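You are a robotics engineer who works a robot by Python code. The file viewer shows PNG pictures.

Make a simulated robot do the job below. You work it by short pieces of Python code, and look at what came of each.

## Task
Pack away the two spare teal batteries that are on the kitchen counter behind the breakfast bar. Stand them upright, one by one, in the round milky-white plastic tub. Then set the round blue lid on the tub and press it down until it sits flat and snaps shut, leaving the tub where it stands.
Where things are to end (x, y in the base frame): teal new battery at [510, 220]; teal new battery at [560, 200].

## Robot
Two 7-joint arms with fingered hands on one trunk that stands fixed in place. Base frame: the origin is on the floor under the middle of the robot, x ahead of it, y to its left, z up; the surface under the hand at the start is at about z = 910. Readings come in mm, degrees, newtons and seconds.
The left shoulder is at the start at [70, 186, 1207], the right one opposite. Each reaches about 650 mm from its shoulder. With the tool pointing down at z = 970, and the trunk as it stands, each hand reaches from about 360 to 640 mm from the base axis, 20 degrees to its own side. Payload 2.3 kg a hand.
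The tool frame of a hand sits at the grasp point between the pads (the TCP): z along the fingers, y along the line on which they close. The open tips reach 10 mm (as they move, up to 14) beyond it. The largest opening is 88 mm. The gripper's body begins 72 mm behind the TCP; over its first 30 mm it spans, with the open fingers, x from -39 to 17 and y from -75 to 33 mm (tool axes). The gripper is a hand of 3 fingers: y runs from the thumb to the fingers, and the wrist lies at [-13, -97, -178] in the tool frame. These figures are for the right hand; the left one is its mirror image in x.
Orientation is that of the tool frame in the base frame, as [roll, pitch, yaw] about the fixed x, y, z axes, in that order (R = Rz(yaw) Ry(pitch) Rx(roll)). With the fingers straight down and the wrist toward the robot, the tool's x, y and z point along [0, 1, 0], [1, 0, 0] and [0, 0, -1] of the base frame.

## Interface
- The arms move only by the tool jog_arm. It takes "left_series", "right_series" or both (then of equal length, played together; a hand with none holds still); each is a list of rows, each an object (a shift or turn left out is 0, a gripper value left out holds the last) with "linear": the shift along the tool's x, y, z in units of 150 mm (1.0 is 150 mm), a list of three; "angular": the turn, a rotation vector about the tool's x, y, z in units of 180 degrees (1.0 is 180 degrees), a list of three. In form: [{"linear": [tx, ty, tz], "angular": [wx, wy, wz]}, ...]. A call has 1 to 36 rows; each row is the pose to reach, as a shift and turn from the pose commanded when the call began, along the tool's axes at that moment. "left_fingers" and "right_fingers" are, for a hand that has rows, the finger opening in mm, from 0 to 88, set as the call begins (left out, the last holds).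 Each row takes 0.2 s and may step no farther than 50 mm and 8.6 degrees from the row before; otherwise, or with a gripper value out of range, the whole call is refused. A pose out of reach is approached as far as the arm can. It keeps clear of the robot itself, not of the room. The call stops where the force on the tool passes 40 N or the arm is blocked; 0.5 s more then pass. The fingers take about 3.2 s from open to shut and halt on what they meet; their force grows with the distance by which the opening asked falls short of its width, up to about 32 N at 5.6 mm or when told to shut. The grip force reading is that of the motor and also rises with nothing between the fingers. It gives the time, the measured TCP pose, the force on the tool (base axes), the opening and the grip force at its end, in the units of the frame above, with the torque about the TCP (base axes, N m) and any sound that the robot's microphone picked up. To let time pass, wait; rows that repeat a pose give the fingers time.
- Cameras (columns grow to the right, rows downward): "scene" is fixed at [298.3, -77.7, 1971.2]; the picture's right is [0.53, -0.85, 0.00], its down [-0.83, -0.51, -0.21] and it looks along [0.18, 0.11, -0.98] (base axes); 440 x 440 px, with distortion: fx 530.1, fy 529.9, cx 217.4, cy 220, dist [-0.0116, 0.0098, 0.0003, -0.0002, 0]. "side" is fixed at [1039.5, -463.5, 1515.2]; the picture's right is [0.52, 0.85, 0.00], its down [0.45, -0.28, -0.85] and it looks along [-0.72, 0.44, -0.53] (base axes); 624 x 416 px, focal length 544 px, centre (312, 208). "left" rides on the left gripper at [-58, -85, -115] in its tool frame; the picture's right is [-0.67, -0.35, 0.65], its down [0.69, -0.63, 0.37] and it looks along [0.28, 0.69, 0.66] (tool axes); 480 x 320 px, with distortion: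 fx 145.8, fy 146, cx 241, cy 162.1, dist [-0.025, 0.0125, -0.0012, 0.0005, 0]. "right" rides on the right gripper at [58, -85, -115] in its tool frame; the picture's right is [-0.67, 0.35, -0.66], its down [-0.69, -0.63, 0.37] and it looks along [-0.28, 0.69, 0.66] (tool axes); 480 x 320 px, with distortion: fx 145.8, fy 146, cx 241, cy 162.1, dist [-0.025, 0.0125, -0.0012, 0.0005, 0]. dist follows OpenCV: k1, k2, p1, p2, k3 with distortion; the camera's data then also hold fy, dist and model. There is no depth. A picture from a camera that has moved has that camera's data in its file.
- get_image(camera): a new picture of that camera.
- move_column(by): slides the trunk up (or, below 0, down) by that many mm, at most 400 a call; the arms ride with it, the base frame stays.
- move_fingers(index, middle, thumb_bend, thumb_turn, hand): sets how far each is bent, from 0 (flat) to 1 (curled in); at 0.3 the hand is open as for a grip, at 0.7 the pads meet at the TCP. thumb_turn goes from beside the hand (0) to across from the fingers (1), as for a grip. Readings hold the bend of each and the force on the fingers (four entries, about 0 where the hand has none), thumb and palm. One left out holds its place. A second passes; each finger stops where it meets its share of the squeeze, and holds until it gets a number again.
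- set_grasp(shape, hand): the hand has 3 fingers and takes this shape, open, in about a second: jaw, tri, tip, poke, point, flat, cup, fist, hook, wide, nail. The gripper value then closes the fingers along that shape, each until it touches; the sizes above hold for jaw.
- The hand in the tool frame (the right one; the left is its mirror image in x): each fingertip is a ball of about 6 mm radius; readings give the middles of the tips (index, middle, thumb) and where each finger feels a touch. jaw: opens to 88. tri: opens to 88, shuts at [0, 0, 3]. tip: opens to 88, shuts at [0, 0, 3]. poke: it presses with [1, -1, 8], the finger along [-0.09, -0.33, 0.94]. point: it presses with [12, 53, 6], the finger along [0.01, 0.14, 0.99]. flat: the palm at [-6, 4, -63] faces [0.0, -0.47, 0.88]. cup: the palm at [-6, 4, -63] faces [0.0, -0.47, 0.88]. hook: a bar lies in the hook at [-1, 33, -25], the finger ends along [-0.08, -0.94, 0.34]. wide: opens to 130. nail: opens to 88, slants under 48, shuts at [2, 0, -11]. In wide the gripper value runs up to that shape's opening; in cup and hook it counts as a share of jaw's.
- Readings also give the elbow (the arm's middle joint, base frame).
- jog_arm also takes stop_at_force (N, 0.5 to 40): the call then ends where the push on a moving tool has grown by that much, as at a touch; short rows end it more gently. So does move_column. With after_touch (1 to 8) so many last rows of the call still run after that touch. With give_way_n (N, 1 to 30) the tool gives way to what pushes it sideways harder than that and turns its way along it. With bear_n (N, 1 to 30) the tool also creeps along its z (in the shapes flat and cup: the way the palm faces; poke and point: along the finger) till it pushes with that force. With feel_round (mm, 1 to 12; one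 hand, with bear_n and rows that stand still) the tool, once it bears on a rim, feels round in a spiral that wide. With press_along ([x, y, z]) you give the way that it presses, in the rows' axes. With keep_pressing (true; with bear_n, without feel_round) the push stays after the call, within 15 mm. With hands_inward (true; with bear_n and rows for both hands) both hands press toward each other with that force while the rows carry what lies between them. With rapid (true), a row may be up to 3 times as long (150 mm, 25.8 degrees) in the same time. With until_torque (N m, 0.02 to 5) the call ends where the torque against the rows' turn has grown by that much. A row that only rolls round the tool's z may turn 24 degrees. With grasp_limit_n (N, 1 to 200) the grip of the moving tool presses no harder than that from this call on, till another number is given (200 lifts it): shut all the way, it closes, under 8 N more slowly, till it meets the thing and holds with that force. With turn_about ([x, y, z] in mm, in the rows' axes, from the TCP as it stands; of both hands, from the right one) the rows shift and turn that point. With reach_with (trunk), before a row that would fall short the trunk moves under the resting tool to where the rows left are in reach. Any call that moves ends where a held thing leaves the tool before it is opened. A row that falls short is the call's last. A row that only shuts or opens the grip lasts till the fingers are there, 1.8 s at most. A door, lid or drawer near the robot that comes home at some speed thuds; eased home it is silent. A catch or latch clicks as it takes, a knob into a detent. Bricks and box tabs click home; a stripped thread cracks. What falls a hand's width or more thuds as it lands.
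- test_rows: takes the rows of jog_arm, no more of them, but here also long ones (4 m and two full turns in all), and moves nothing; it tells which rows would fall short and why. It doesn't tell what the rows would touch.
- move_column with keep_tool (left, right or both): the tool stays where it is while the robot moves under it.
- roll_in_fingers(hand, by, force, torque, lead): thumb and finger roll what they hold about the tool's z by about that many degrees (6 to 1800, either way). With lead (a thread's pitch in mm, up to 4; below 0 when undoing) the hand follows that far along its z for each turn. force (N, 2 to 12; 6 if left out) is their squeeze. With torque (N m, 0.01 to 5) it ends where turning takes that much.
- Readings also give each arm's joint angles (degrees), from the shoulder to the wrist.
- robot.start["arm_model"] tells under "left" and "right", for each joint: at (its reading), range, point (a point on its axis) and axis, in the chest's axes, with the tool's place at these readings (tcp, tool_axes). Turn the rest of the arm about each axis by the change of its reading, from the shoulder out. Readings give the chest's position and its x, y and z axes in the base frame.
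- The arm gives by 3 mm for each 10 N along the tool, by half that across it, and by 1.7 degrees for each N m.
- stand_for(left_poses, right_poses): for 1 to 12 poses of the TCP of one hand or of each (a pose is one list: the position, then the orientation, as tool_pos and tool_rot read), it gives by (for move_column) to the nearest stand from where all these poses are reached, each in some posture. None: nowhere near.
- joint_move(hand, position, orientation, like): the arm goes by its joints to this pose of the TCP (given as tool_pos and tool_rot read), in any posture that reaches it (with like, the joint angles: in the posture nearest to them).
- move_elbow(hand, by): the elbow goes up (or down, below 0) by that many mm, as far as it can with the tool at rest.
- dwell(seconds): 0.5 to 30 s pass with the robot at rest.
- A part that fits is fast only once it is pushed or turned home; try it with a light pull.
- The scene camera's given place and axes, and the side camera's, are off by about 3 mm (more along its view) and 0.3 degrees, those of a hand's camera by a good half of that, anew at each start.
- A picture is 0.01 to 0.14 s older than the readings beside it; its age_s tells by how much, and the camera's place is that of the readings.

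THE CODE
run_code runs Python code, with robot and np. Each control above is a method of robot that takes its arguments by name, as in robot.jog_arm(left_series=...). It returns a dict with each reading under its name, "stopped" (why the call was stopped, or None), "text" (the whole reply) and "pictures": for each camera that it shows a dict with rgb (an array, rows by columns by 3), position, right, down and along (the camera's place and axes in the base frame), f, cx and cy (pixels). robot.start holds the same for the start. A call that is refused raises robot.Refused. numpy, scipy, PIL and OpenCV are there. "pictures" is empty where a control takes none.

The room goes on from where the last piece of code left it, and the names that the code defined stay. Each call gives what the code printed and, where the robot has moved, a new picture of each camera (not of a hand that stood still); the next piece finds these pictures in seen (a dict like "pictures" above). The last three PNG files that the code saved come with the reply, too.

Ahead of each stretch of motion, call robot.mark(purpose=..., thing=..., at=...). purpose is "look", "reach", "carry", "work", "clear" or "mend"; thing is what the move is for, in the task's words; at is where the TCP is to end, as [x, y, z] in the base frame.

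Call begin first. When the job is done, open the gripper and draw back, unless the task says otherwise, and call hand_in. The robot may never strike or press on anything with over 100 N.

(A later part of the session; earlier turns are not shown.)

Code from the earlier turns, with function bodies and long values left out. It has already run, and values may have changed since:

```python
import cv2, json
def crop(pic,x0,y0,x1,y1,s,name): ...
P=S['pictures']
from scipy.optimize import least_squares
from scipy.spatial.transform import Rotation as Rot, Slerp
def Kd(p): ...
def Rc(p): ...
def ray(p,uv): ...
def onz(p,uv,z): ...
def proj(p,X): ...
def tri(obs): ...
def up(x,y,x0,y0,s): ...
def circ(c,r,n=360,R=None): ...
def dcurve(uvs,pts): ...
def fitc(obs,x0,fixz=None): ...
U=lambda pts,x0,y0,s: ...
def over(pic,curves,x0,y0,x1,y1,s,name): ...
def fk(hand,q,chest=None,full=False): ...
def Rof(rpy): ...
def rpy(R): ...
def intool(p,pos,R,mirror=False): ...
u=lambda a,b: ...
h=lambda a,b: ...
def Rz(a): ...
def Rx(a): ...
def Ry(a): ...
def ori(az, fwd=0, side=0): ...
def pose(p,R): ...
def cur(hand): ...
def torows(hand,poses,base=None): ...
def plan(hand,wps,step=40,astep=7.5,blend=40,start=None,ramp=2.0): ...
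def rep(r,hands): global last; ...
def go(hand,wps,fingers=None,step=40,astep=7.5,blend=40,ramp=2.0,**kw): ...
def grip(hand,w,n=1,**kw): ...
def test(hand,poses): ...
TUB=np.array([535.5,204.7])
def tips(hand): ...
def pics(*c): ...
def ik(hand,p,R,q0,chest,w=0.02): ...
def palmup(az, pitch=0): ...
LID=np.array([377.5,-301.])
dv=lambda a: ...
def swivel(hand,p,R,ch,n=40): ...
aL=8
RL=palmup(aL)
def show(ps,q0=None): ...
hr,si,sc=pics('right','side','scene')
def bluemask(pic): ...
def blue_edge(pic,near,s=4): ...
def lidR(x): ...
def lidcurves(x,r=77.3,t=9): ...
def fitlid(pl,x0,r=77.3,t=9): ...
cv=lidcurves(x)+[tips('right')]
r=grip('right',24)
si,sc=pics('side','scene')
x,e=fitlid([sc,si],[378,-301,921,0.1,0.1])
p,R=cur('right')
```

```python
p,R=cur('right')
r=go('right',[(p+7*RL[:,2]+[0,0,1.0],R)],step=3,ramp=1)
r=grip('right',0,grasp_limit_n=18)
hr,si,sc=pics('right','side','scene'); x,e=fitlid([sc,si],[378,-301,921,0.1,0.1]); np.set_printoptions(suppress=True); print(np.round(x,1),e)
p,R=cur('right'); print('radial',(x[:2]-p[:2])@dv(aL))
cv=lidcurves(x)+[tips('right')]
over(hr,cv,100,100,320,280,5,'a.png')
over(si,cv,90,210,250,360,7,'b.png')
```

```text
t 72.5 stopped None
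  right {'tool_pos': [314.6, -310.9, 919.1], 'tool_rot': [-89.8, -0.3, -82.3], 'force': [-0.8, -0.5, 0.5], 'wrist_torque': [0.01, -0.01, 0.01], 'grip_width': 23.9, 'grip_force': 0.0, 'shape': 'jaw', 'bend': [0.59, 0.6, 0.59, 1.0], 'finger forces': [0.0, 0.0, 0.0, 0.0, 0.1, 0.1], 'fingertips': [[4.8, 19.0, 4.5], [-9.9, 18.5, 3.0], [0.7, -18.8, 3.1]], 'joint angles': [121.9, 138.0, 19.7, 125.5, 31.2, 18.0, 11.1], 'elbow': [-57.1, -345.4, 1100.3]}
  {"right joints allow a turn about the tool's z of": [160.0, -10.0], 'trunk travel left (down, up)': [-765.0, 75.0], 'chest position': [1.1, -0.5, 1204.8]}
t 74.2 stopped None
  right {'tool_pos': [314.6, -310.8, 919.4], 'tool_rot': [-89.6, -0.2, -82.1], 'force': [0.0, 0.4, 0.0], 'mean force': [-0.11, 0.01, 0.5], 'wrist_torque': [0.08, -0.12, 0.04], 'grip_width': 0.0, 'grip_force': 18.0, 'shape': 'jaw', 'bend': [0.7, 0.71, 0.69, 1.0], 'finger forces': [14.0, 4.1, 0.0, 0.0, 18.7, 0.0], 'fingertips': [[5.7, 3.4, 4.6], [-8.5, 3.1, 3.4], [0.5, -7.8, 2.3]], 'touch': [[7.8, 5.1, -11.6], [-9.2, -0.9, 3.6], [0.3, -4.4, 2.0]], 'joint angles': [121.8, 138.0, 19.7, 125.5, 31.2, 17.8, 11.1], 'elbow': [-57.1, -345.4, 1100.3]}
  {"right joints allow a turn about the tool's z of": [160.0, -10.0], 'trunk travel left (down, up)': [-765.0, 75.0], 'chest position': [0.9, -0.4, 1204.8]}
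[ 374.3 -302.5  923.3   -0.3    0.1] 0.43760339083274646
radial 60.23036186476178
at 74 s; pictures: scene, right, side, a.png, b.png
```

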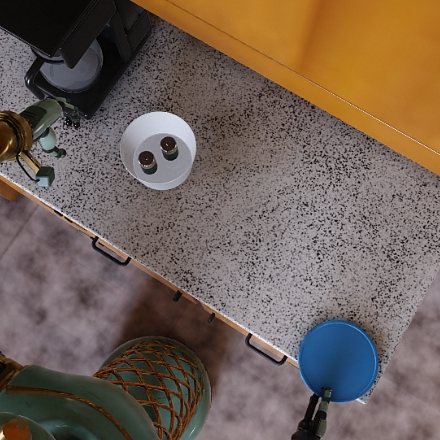

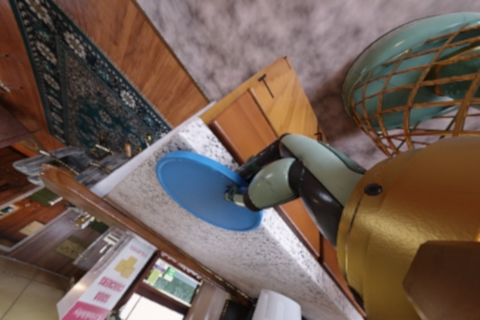

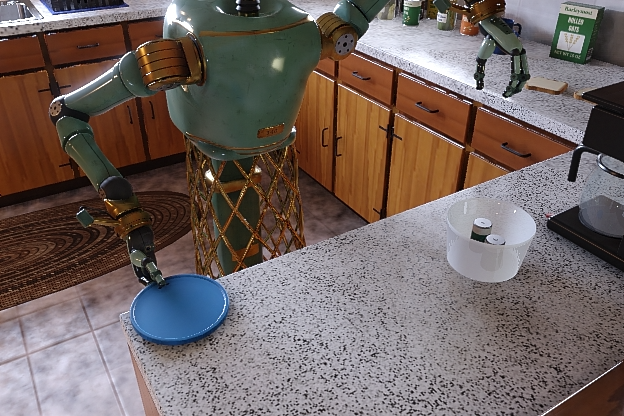

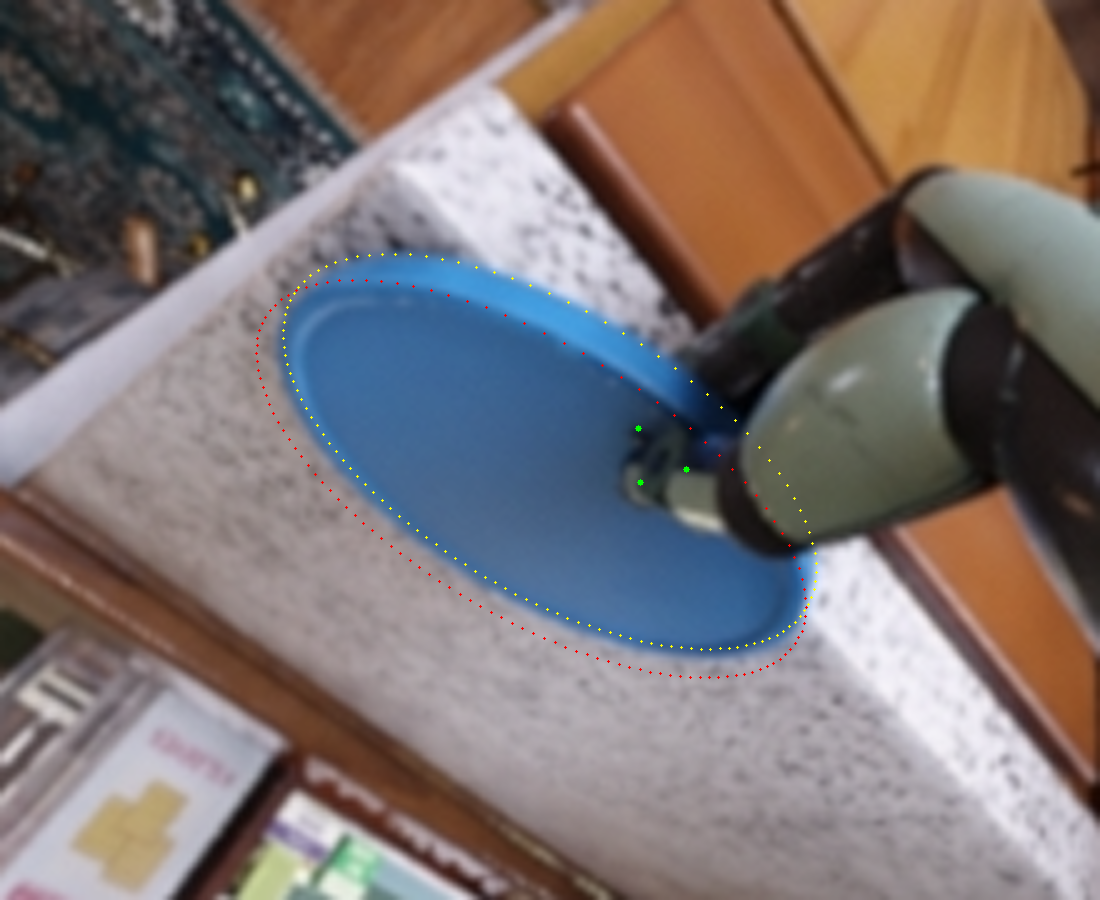

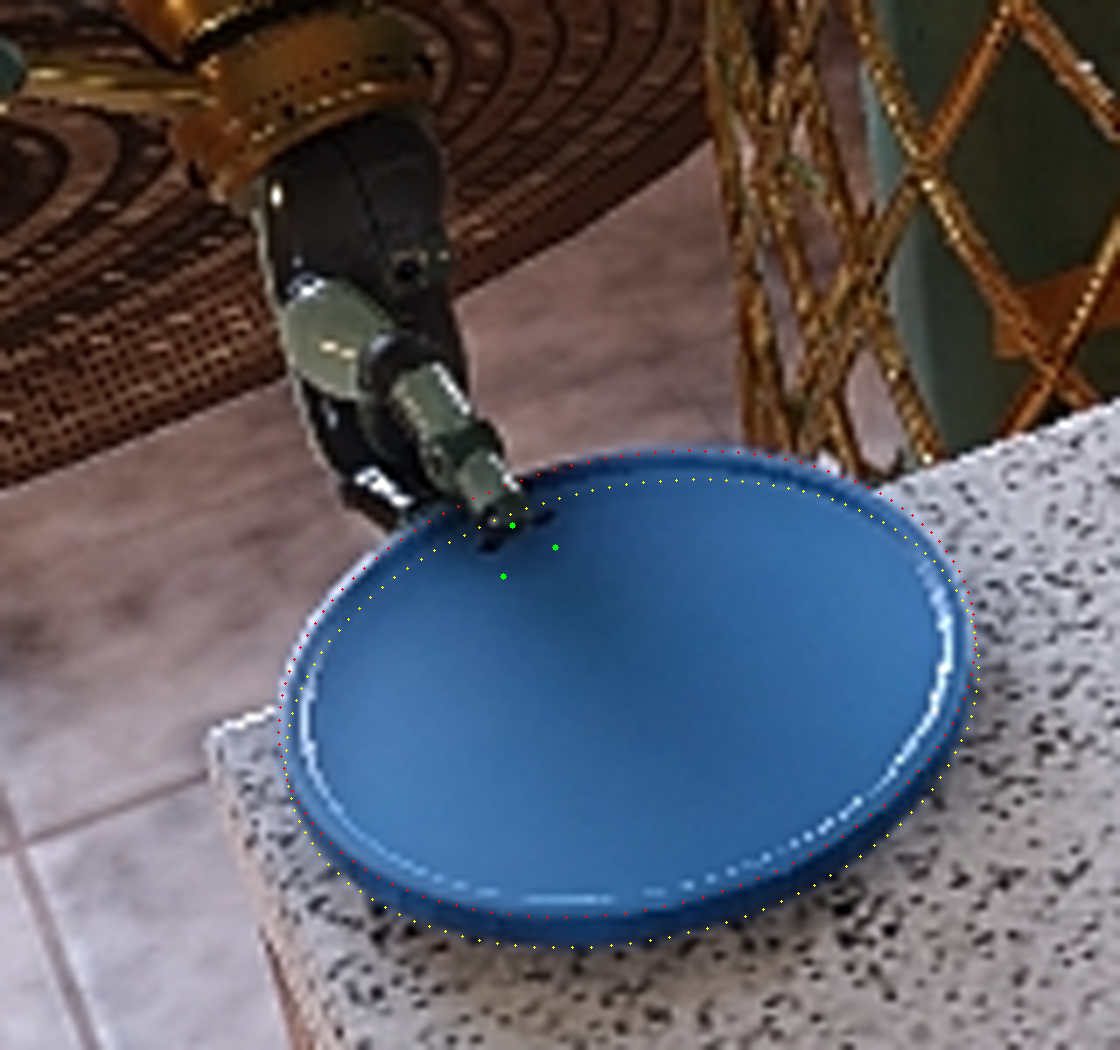

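```python
robot.mark(purpose='carry',thing='round blue lid',at=[476,145,1003])
p,R=cur('right')
r=go('right',[(p+[0,0,38],palmup(aL,-6))],step=8)
hr,si,sc=pics('right','side','scene'); x,e=fitlid([sc,si],[375,-302,958,0.1,0.1]); print(np.round(x,1),e)
p,R=cur('right'); print('in tool',R.T@(x[:3]-p),R.T@lidR(x)[:,2])
cv=lidcurves(x)+[tips('right')]
over(hr,cv,100,100,320,280,5,'a.png')
over(si,cv,90,200,250,350,7,'b.png')
```

```text
t 76.1 stopped None
  right {'tool_pos': [315.6, -309.3, 955.0], 'tool_rot': [-84.4, 0.4, -81.9], 'force': [-0.1, 0.1, 0.1], 'wrist_torque': [-0.03, 0.0, 0.01], 'grip_width': 0.0, 'grip_force': 18.1, 'shape': 'jaw', 'bend': [0.7, 0.71, 0.69, 1.0], 'finger forces': [12.8, 5.2, 0.0, 0.0, 17.8, 0.0], 'fingertips': [[4.5, 1.7, 2.6], [-7.9, 3.8, 3.2], [0.5, -7.8, 2.3]], 'touch': [[5.2, -1.4, 4.0], [-9.1, 0.1, 3.3], [0.1, -4.5, 2.1]], 'joint angles': [116.6, 138.3, 25.8, 130.4, 33.0, 14.2, 12.1], 'elbow': [-68.1, -344.1, 1111.0]}
  {"right joints allow a turn about the tool's z of": [170.0, -10.0], 'trunk travel left (down, up)': [-765.0, 75.0], 'chest position': [1.0, -0.4, 1204.8]}
[ 375.3 -301.3  960.    -3.1    0.2] 0.5061797102781499
in tool [ 0.47424588  0.91984623 60.46458171] [-0.05923721 -0.99237692  0.10806941]
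at 76 s; pictures: scene, right, side, a.png, b.png
```

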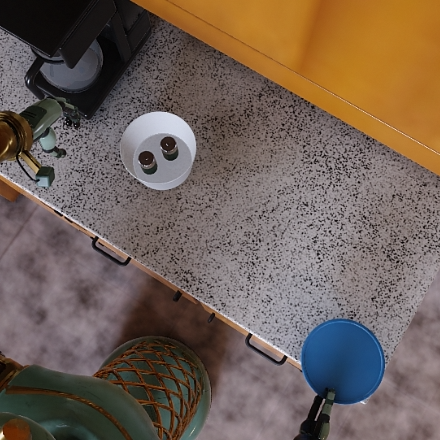

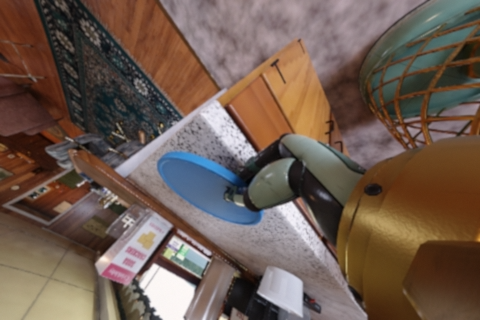

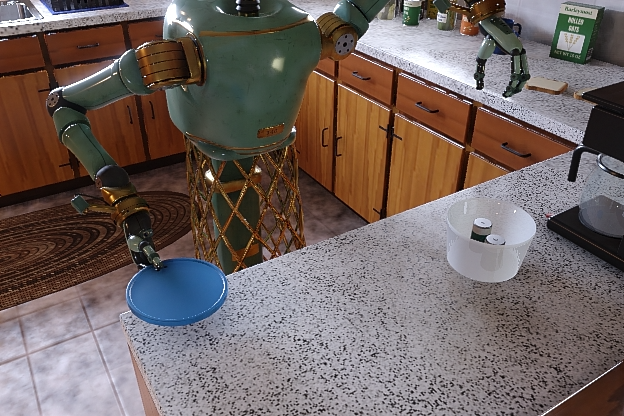

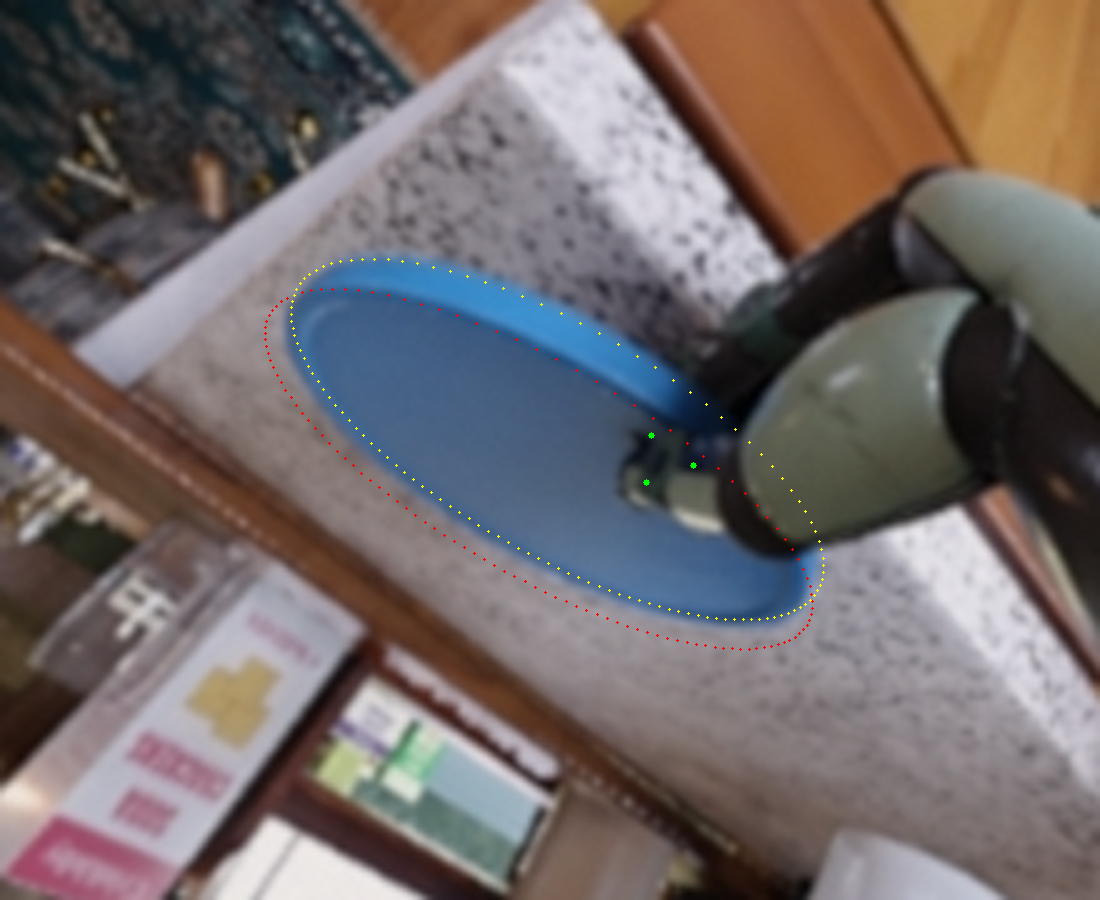

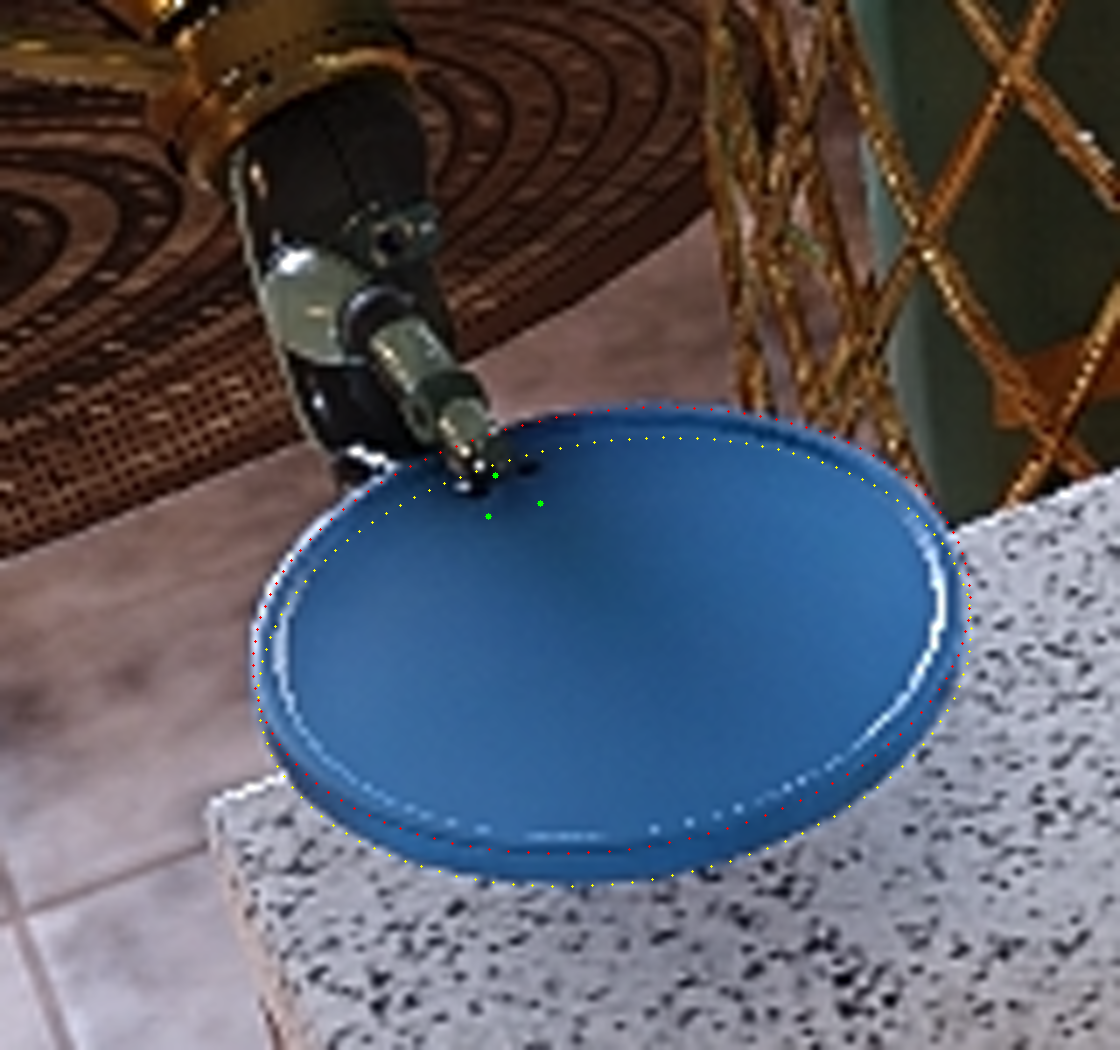

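```python
bias=np.array([0,0,0,0.3,-1.0])
def level(R,n):
    ax=np.cross(n,[0,0,1.]); return Rot.from_rotvec(ax/np.linalg.norm(ax)*np.arcsin(np.linalg.norm(ax))).as_matrix()@R
p,R=cur('right'); Rlev=level(R,lidR(x-bias)[:,2]); aT=42
RT=Rz(aT-aL)@Rlev
hov=np.array([*(TUB-92*dv(aT)),1026])
wp=[([332,-305,992],Rlev),([425,-170,1025],Rz(12)@Rlev),([*(TUB-150*dv(aT)+[10,-15]),1038],Rz(30)@Rlev),(hov,RT)]
ps=plan('right',wp,step=24,astep=5,blend=[18,80,40],ramp=3); print(len(ps))
t=test('right',ps)
if t['text'].startswith('every row'):
    robot.mark(purpose='carry',thing='round blue lid',at=[*map(float,TUB-87*dv(aT)),1002])
    r=rep(robot.jog_arm(right_series=torows('right',ps)),['right'])
    hr,si,sc,hl=pics('right','side','scene','left'); p,R=cur('right')
    x,e=fitlid([sc,si],[*(p+R@[0,1,60]),0.1,0.1]); print(np.round(x,1),e)
    print('in tool',R.T@(x[:3]-p),R.T@lidR(x)[:,2])
    cv=lidcurves(x)+[tips('right'),circ([*TUB,998],74.3,200)]
    over(hr,cv,100,60,340,280,5,'a.png')
    over(si,cv,390,150,550,290,7,'b.png')
    over(hl,cv,250,100,400,250,7,'c.png')
```

```text
25
every row is in reach
right fingertips at the last pose, as now bent (base frame): [[473.0, 141.0, 1024.0], [465.0, 151.0, 1023.0], [469.0, 143.0, 1034.0]]
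t 83.0 stopped None
  right {'tool_pos': [467.2, 143.0, 1026.3], 'tool_rot': [-82.8, 3.2, -48.0], 'force': [0.0, -0.3, -1.1], 'wrist_torque': [0.02, 0.0, 0.01], 'grip_width': 0.0, 'grip_force': 18.3, 'shape': 'jaw', 'bend': [0.7, 0.71, 0.68, 1.0], 'finger forces': [14.3, 4.3, 0.0, 0.1, 18.5, 0.0], 'fingertips': [[4.5, 1.7, 2.6], [-7.9, 3.8, 3.2], [0.7, -7.4, 2.1]], 'touch': [[5.0, -0.7, 4.5], [-9.1, 0.5, 3.4], [0.8, -3.8, 1.6]], 'joint angles': [96.7, -2.9, 55.5, 92.3, 12.2, 40.0, 114.1], 'elbow': [296.4, -155.4, 1219.3]}
  {"right joints allow a turn about the tool's z of": [130.0, -90.0], 'trunk travel left (down, up)': [-765.0, 75.0], 'chest position': [5.5, 2.9, 1207.8]}
[ 513.4  181.1 1033.    -1.3   -1.1] 0.5374423329838982
in tool [ 2.25560234  0.7111681  60.17680832] [-0.08461641 -0.98843581  0.12583606]
at 83 s; pictures: scene, right, side, a.png, b.png, c.png
```

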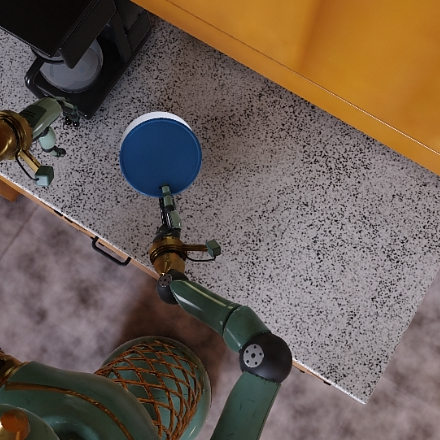

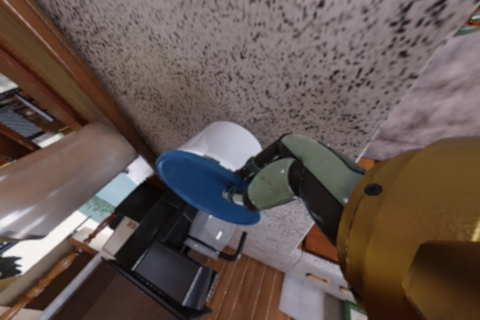

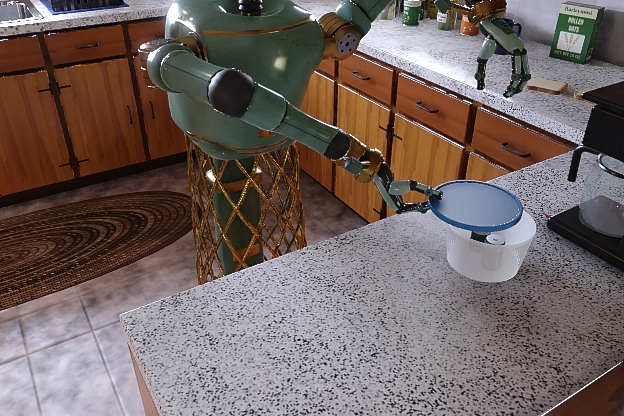

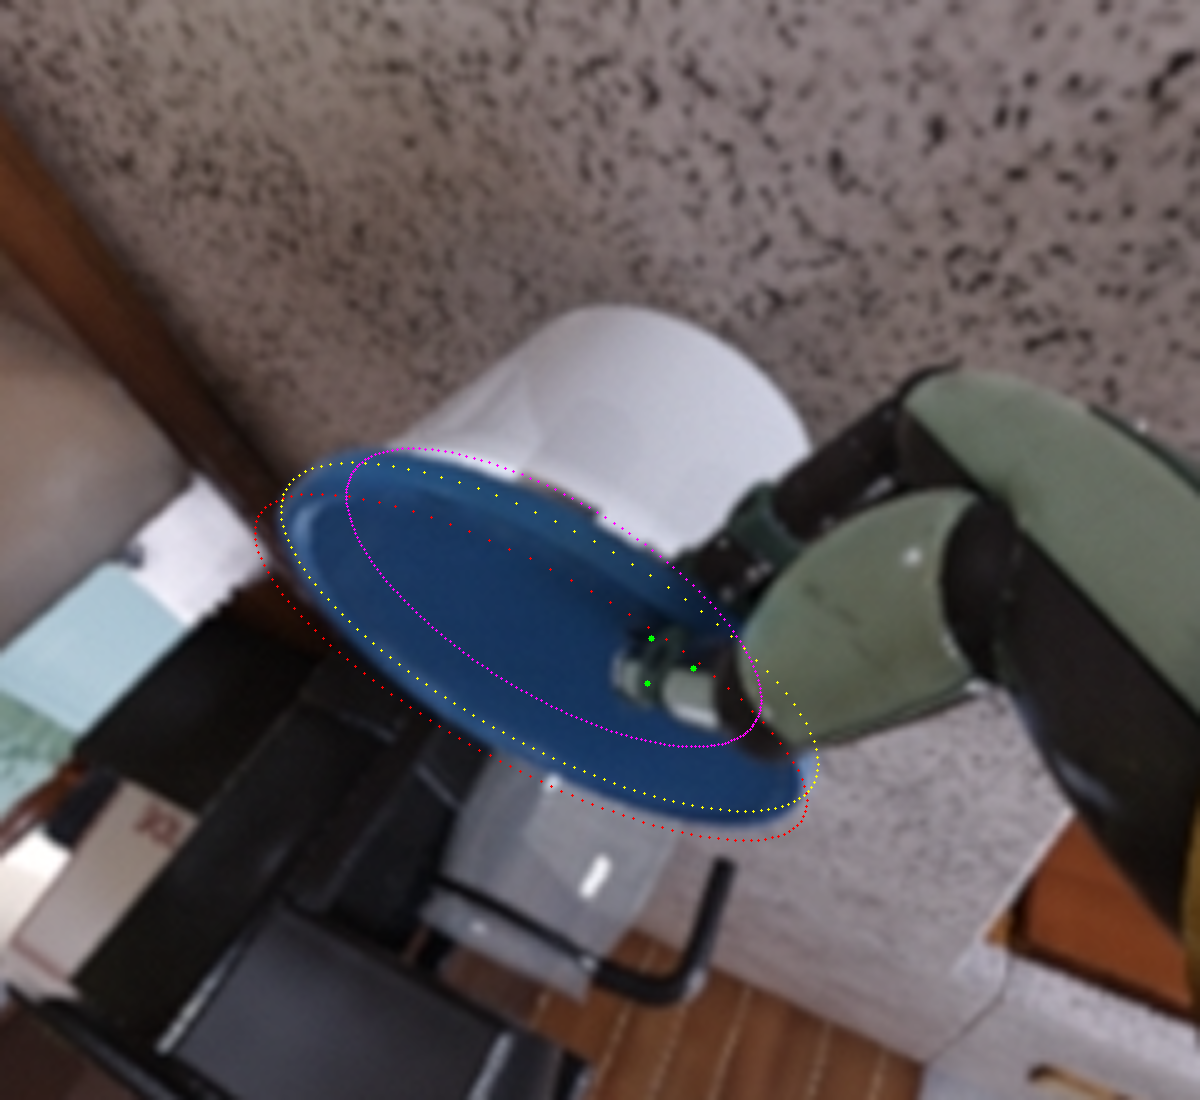

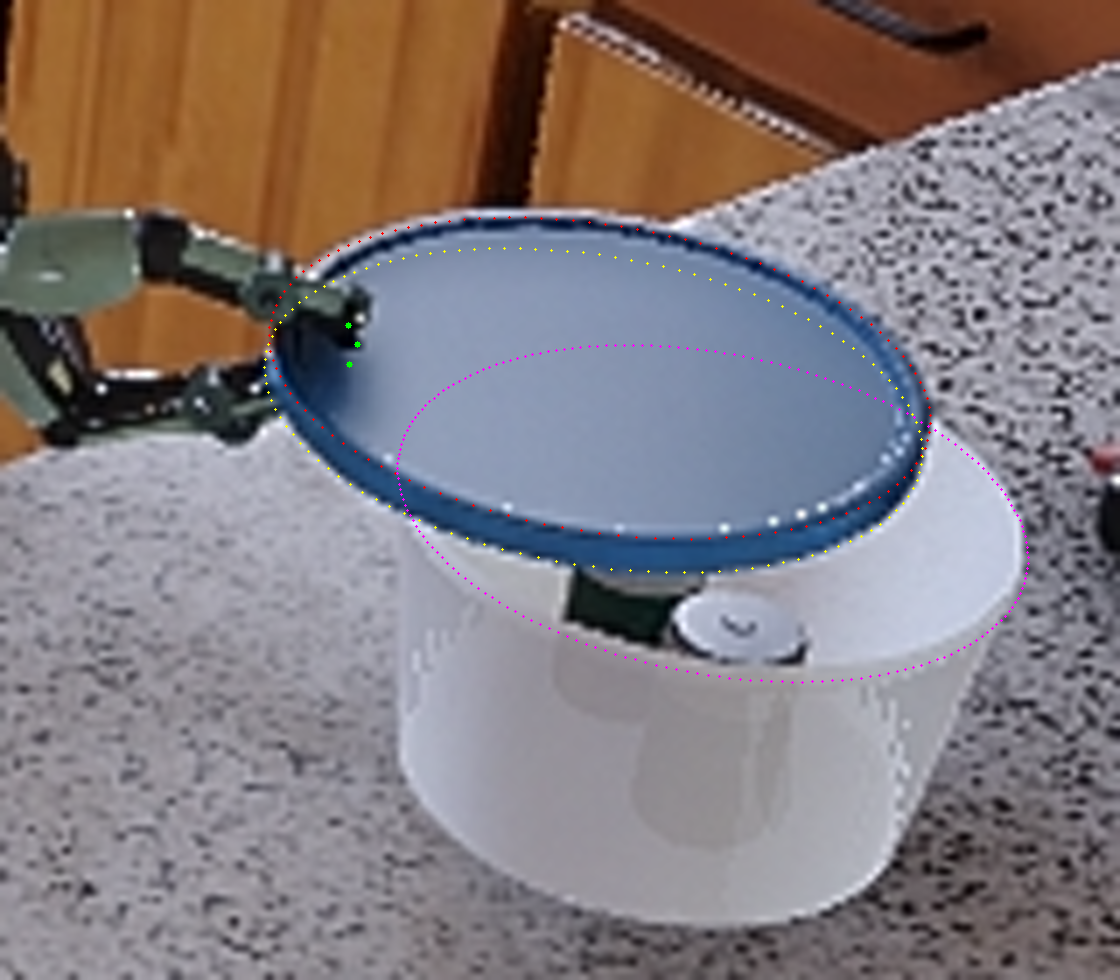

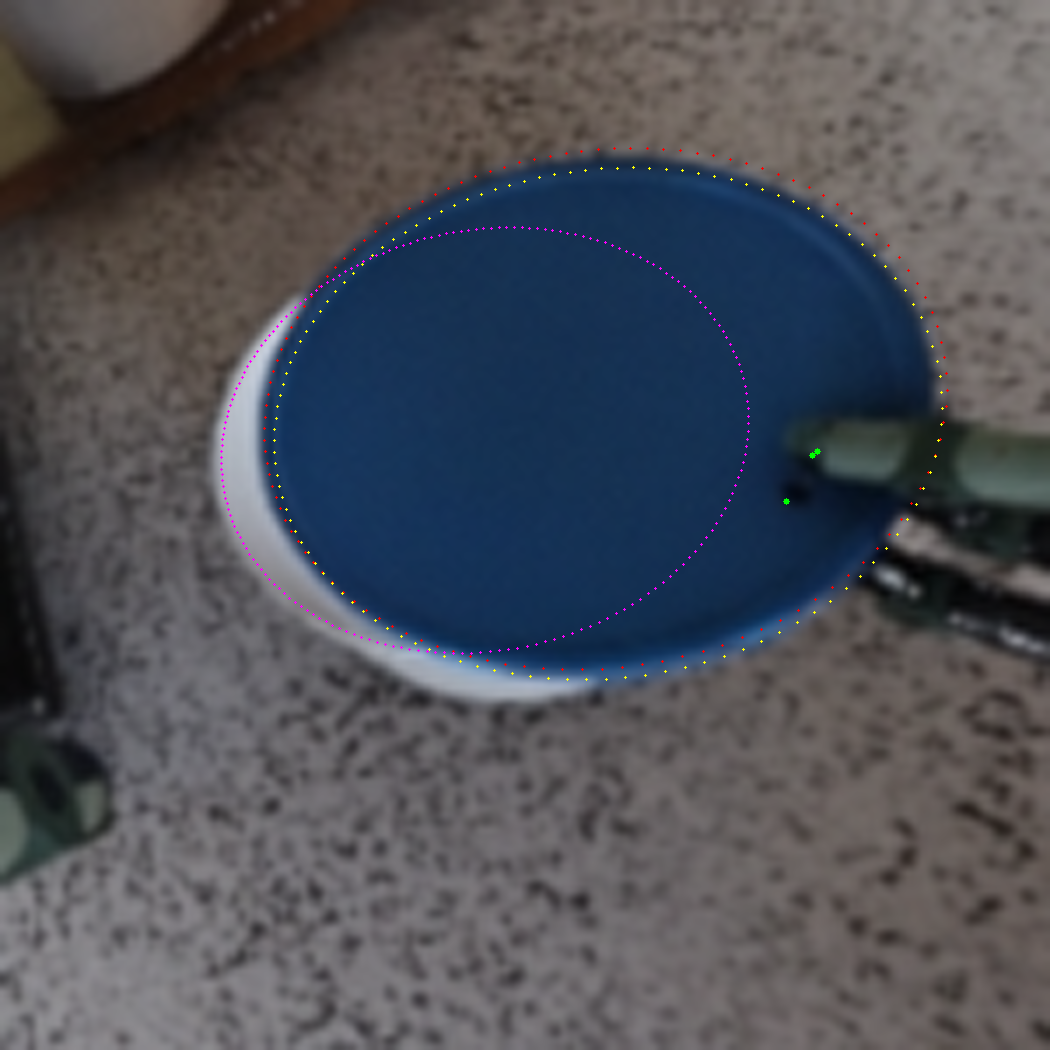

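```python
TUBc=np.array([534.7,204.0]); fw=np.r_[dv(aT),0]; lf=np.r_[dv(aT+90),0]
p,R=cur('right')
Rn=Rot.from_rotvec(lf*np.radians(-2)).as_matrix()@Rot.from_rotvec(fw*np.radians(1.0)).as_matrix()@R
r=go('right',[(p+4*fw+2.5*lf+[0,0,-27.5],Rn)],step=5,stop_at_force=3)
hr,si,sc,hl=pics('right','side','scene','left'); p,R=cur('right')
x,e=fitlid([sc,si],[*(p+R@[0,1,60]),0.1,0.1]); print(np.round(x,1),e,'off',(x[:2]-TUBc)@fw[:2],(x[:2]-TUBc)@lf[:2])
print('in tool',R.T@(x[:3]-p),R.T@lidR(x)[:,2])
cv=lidcurves(x)+[tips('right'),circ([*TUBc,999],74.3,200),circ([534.9,203.9,914.5],61.3,200)]
over(hr,cv,100,60,340,280,5,'a.png')
over(si,cv,390,150,550,290,7,'b.png')
over(sc,cv,100,95,220,225,8,'c.png')
```

```text
t 84.9 stopped None
  right {'tool_pos': [469.4, 147.9, 998.7], 'tool_rot': [-80.6, 4.3, -47.6], 'force': [-0.6, 0.0, -0.2], 'wrist_torque': [0.01, -0.04, 0.01], 'grip_width': 0.0, 'grip_force': 18.1, 'shape': 'jaw', 'bend': [0.7, 0.71, 0.68, 1.0], 'finger forces': [14.1, 4.5, 0.1, 0.0, 18.4, 0.1], 'fingertips': [[4.5, 1.7, 2.6], [-7.9, 3.8, 3.2], [0.7, -7.4, 2.1]], 'touch': [[5.2, -0.4, 4.0], [-8.8, -0.2, 2.9], [0.6, -3.4, 2.5]], 'joint angles': [88.1, -3.3, 55.9, 86.8, 3.1, 40.1, 116.2], 'elbow': [297.6, -154.6, 1189.1]}
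  {"right joints allow a turn about the tool's z of": [100.0, -70.0], 'trunk travel left (down, up)': [-765.0, 75.0], 'chest position': [5.5, 2.9, 1207.7]}
[ 514.5  185.1 1009.     0.8   -1.8] 0.5225967691509994 off -27.613509647278015 -0.5253448720384762
in tool [ 2.15393462 -0.84180491 59.36766135] [-0.08571197 -0.98784326  0.12968869]
at 85 s; pictures: scene, right, side, a.png, b.png, c.png
```

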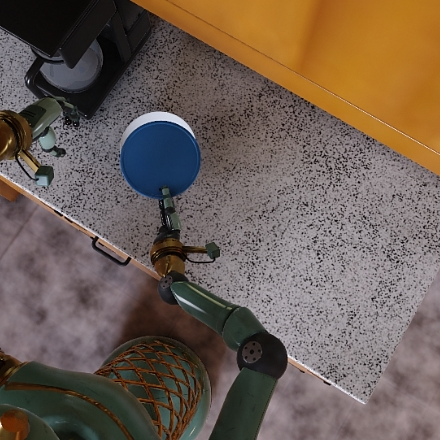

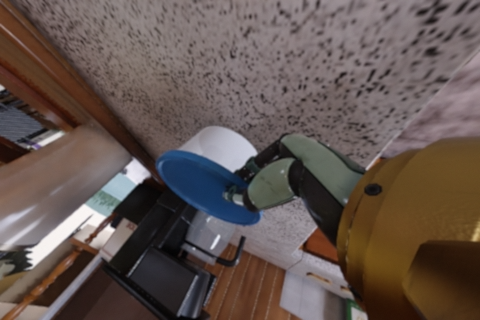

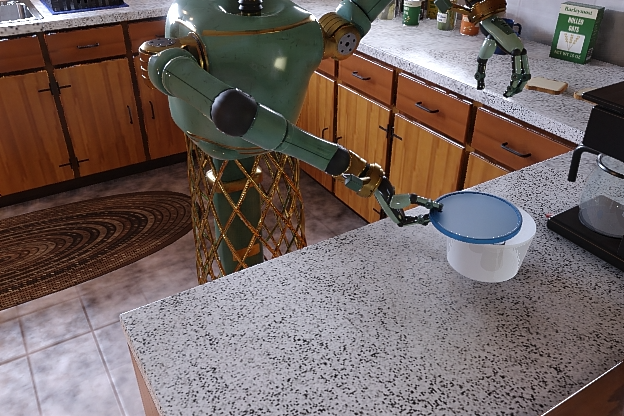

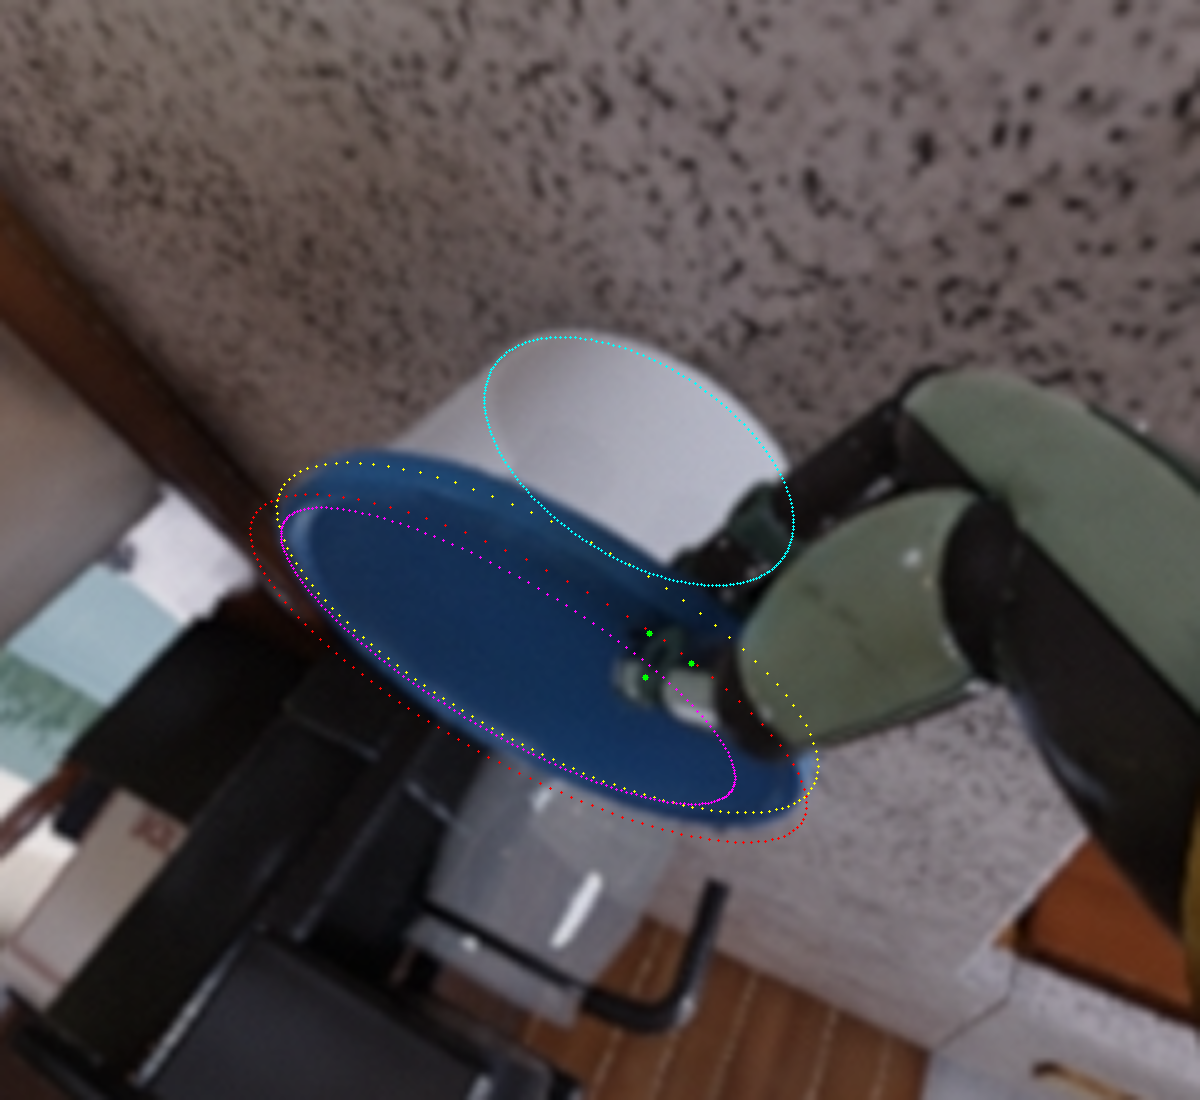

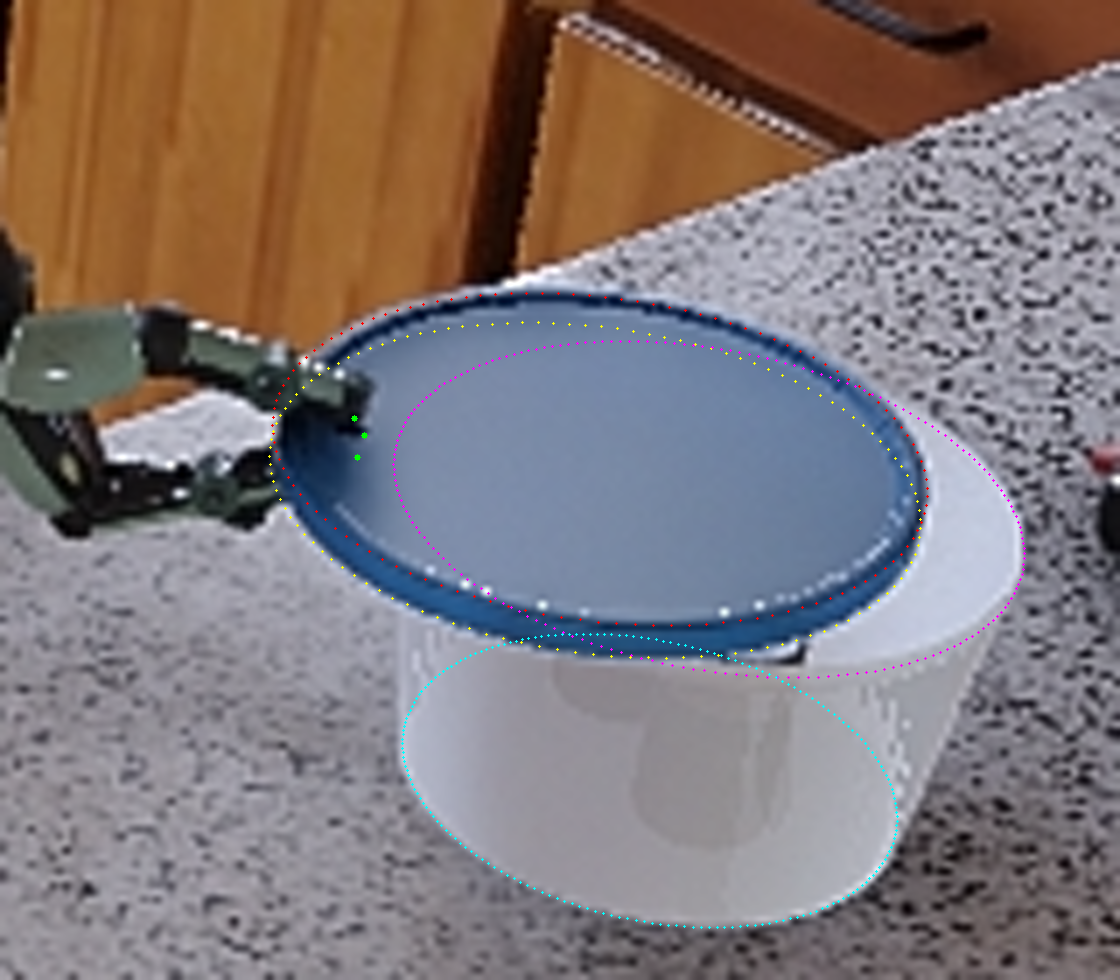

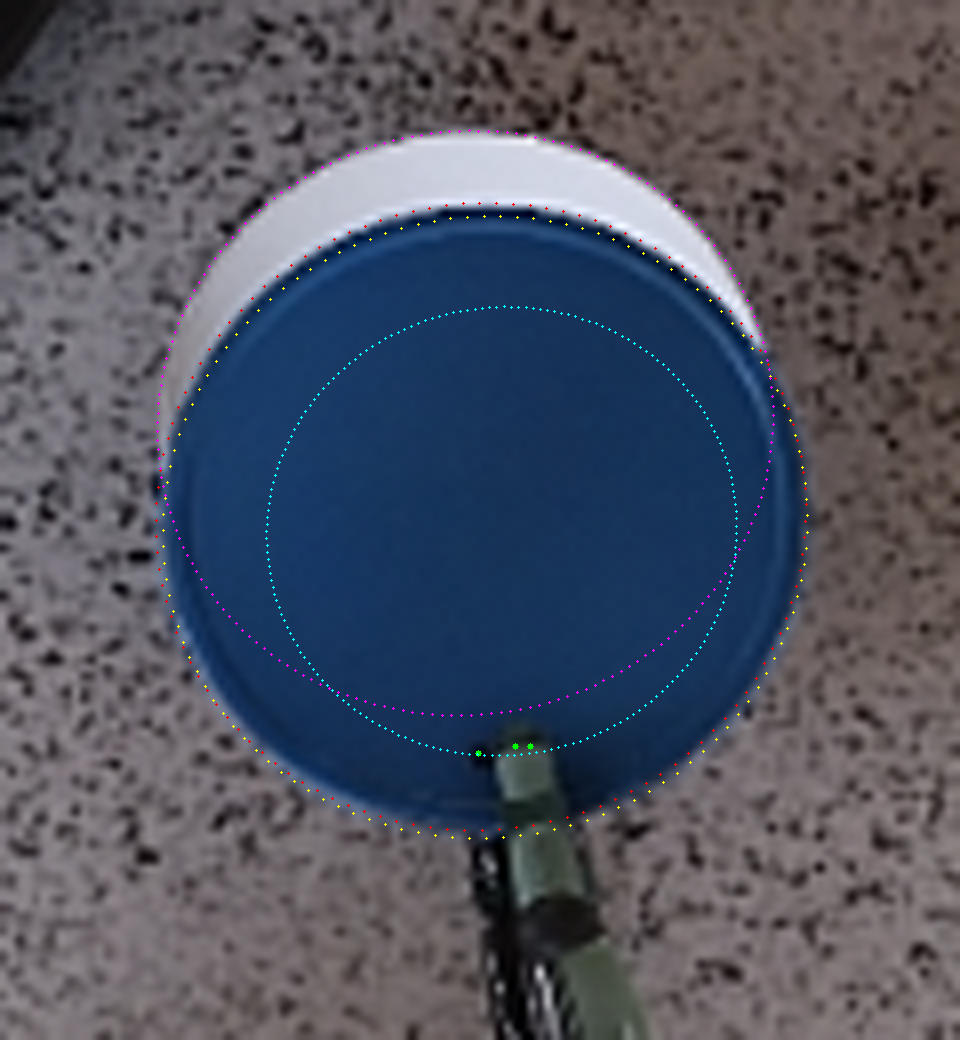

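```python
robot.mark(purpose='clear',thing='round blue lid',at=[*map(float,TUB-120*dv(aT)),1015])
r=grip('right',34)
def look(x0):
    hr,si,sc,hl=pics('right','side','scene','left')
    x,e=fitlid([sc,si],x0); print(np.round(x,1),round(e,2),'off',np.round([(x[:2]-TUBc)@fw[:2],(x[:2]-TUBc)@lf[:2]],1),'tilt about fw,lf',np.round([x[3:]@fw[:2],x[3:]@lf[:2]],1))
    cv=lidcurves(x)+[tips('right'),circ([*TUBc,999],74.3,100),circ([534.9,203.9,914.5],61.3,100)]
    over(hr,cv[2:],100,60,340,280,5,'a.png')
    over(si,cv,390,150,550,290,7,'b.png')
    over(sc,cv,100,95,220,225,8,'c.png')
    return x
x=look(x); print(tips('right'))
```

```text
t 86.3 stopped None
  right {'tool_pos': [469.3, 147.9, 998.8], 'tool_rot': [-80.7, 4.3, -47.8], 'force': [0.0, 0.3, 0.4], 'mean force': [-0.08, 0.34, -0.23], 'wrist_torque': [0.0, 0.01, 0.01], 'grip_width': 35.4, 'grip_force': 0.1, 'shape': 'jaw', 'bend': [0.55, 0.55, 0.54, 1.0], 'finger forces': [0.0, 0.0, 0.1, 0.0, 0.1, 0.0], 'fingertips': [[5.0, 23.2, 3.1], [-8.9, 23.0, 3.5], [0.2, -24.5, 1.4]], 'joint angles': [88.1, -3.3, 55.9, 86.8, 3.2, 40.1, 116.2], 'elbow': [297.6, -154.6, 1189.1]}
  {"right joints allow a turn about the tool's z of": [100.0, -70.0], 'trunk travel left (down, up)': [-765.0, 75.0], 'chest position': [5.5, 2.8, 1207.8]}
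[ 513.9  183.7 1006.7    2.1   -4.2] 0.5 off [-29.   -1.2] tilt about fw,lf [-1.2 -4.5]
[[ 476.56501602  150.02365697  976.09406194]
 [ 467.53606174  160.52074827  977.39754138]
 [ 468.75350927  144.66524317 1023.12052006]]
at 86 s; pictures: scene, right, side, a.png, b.png, c.png
```

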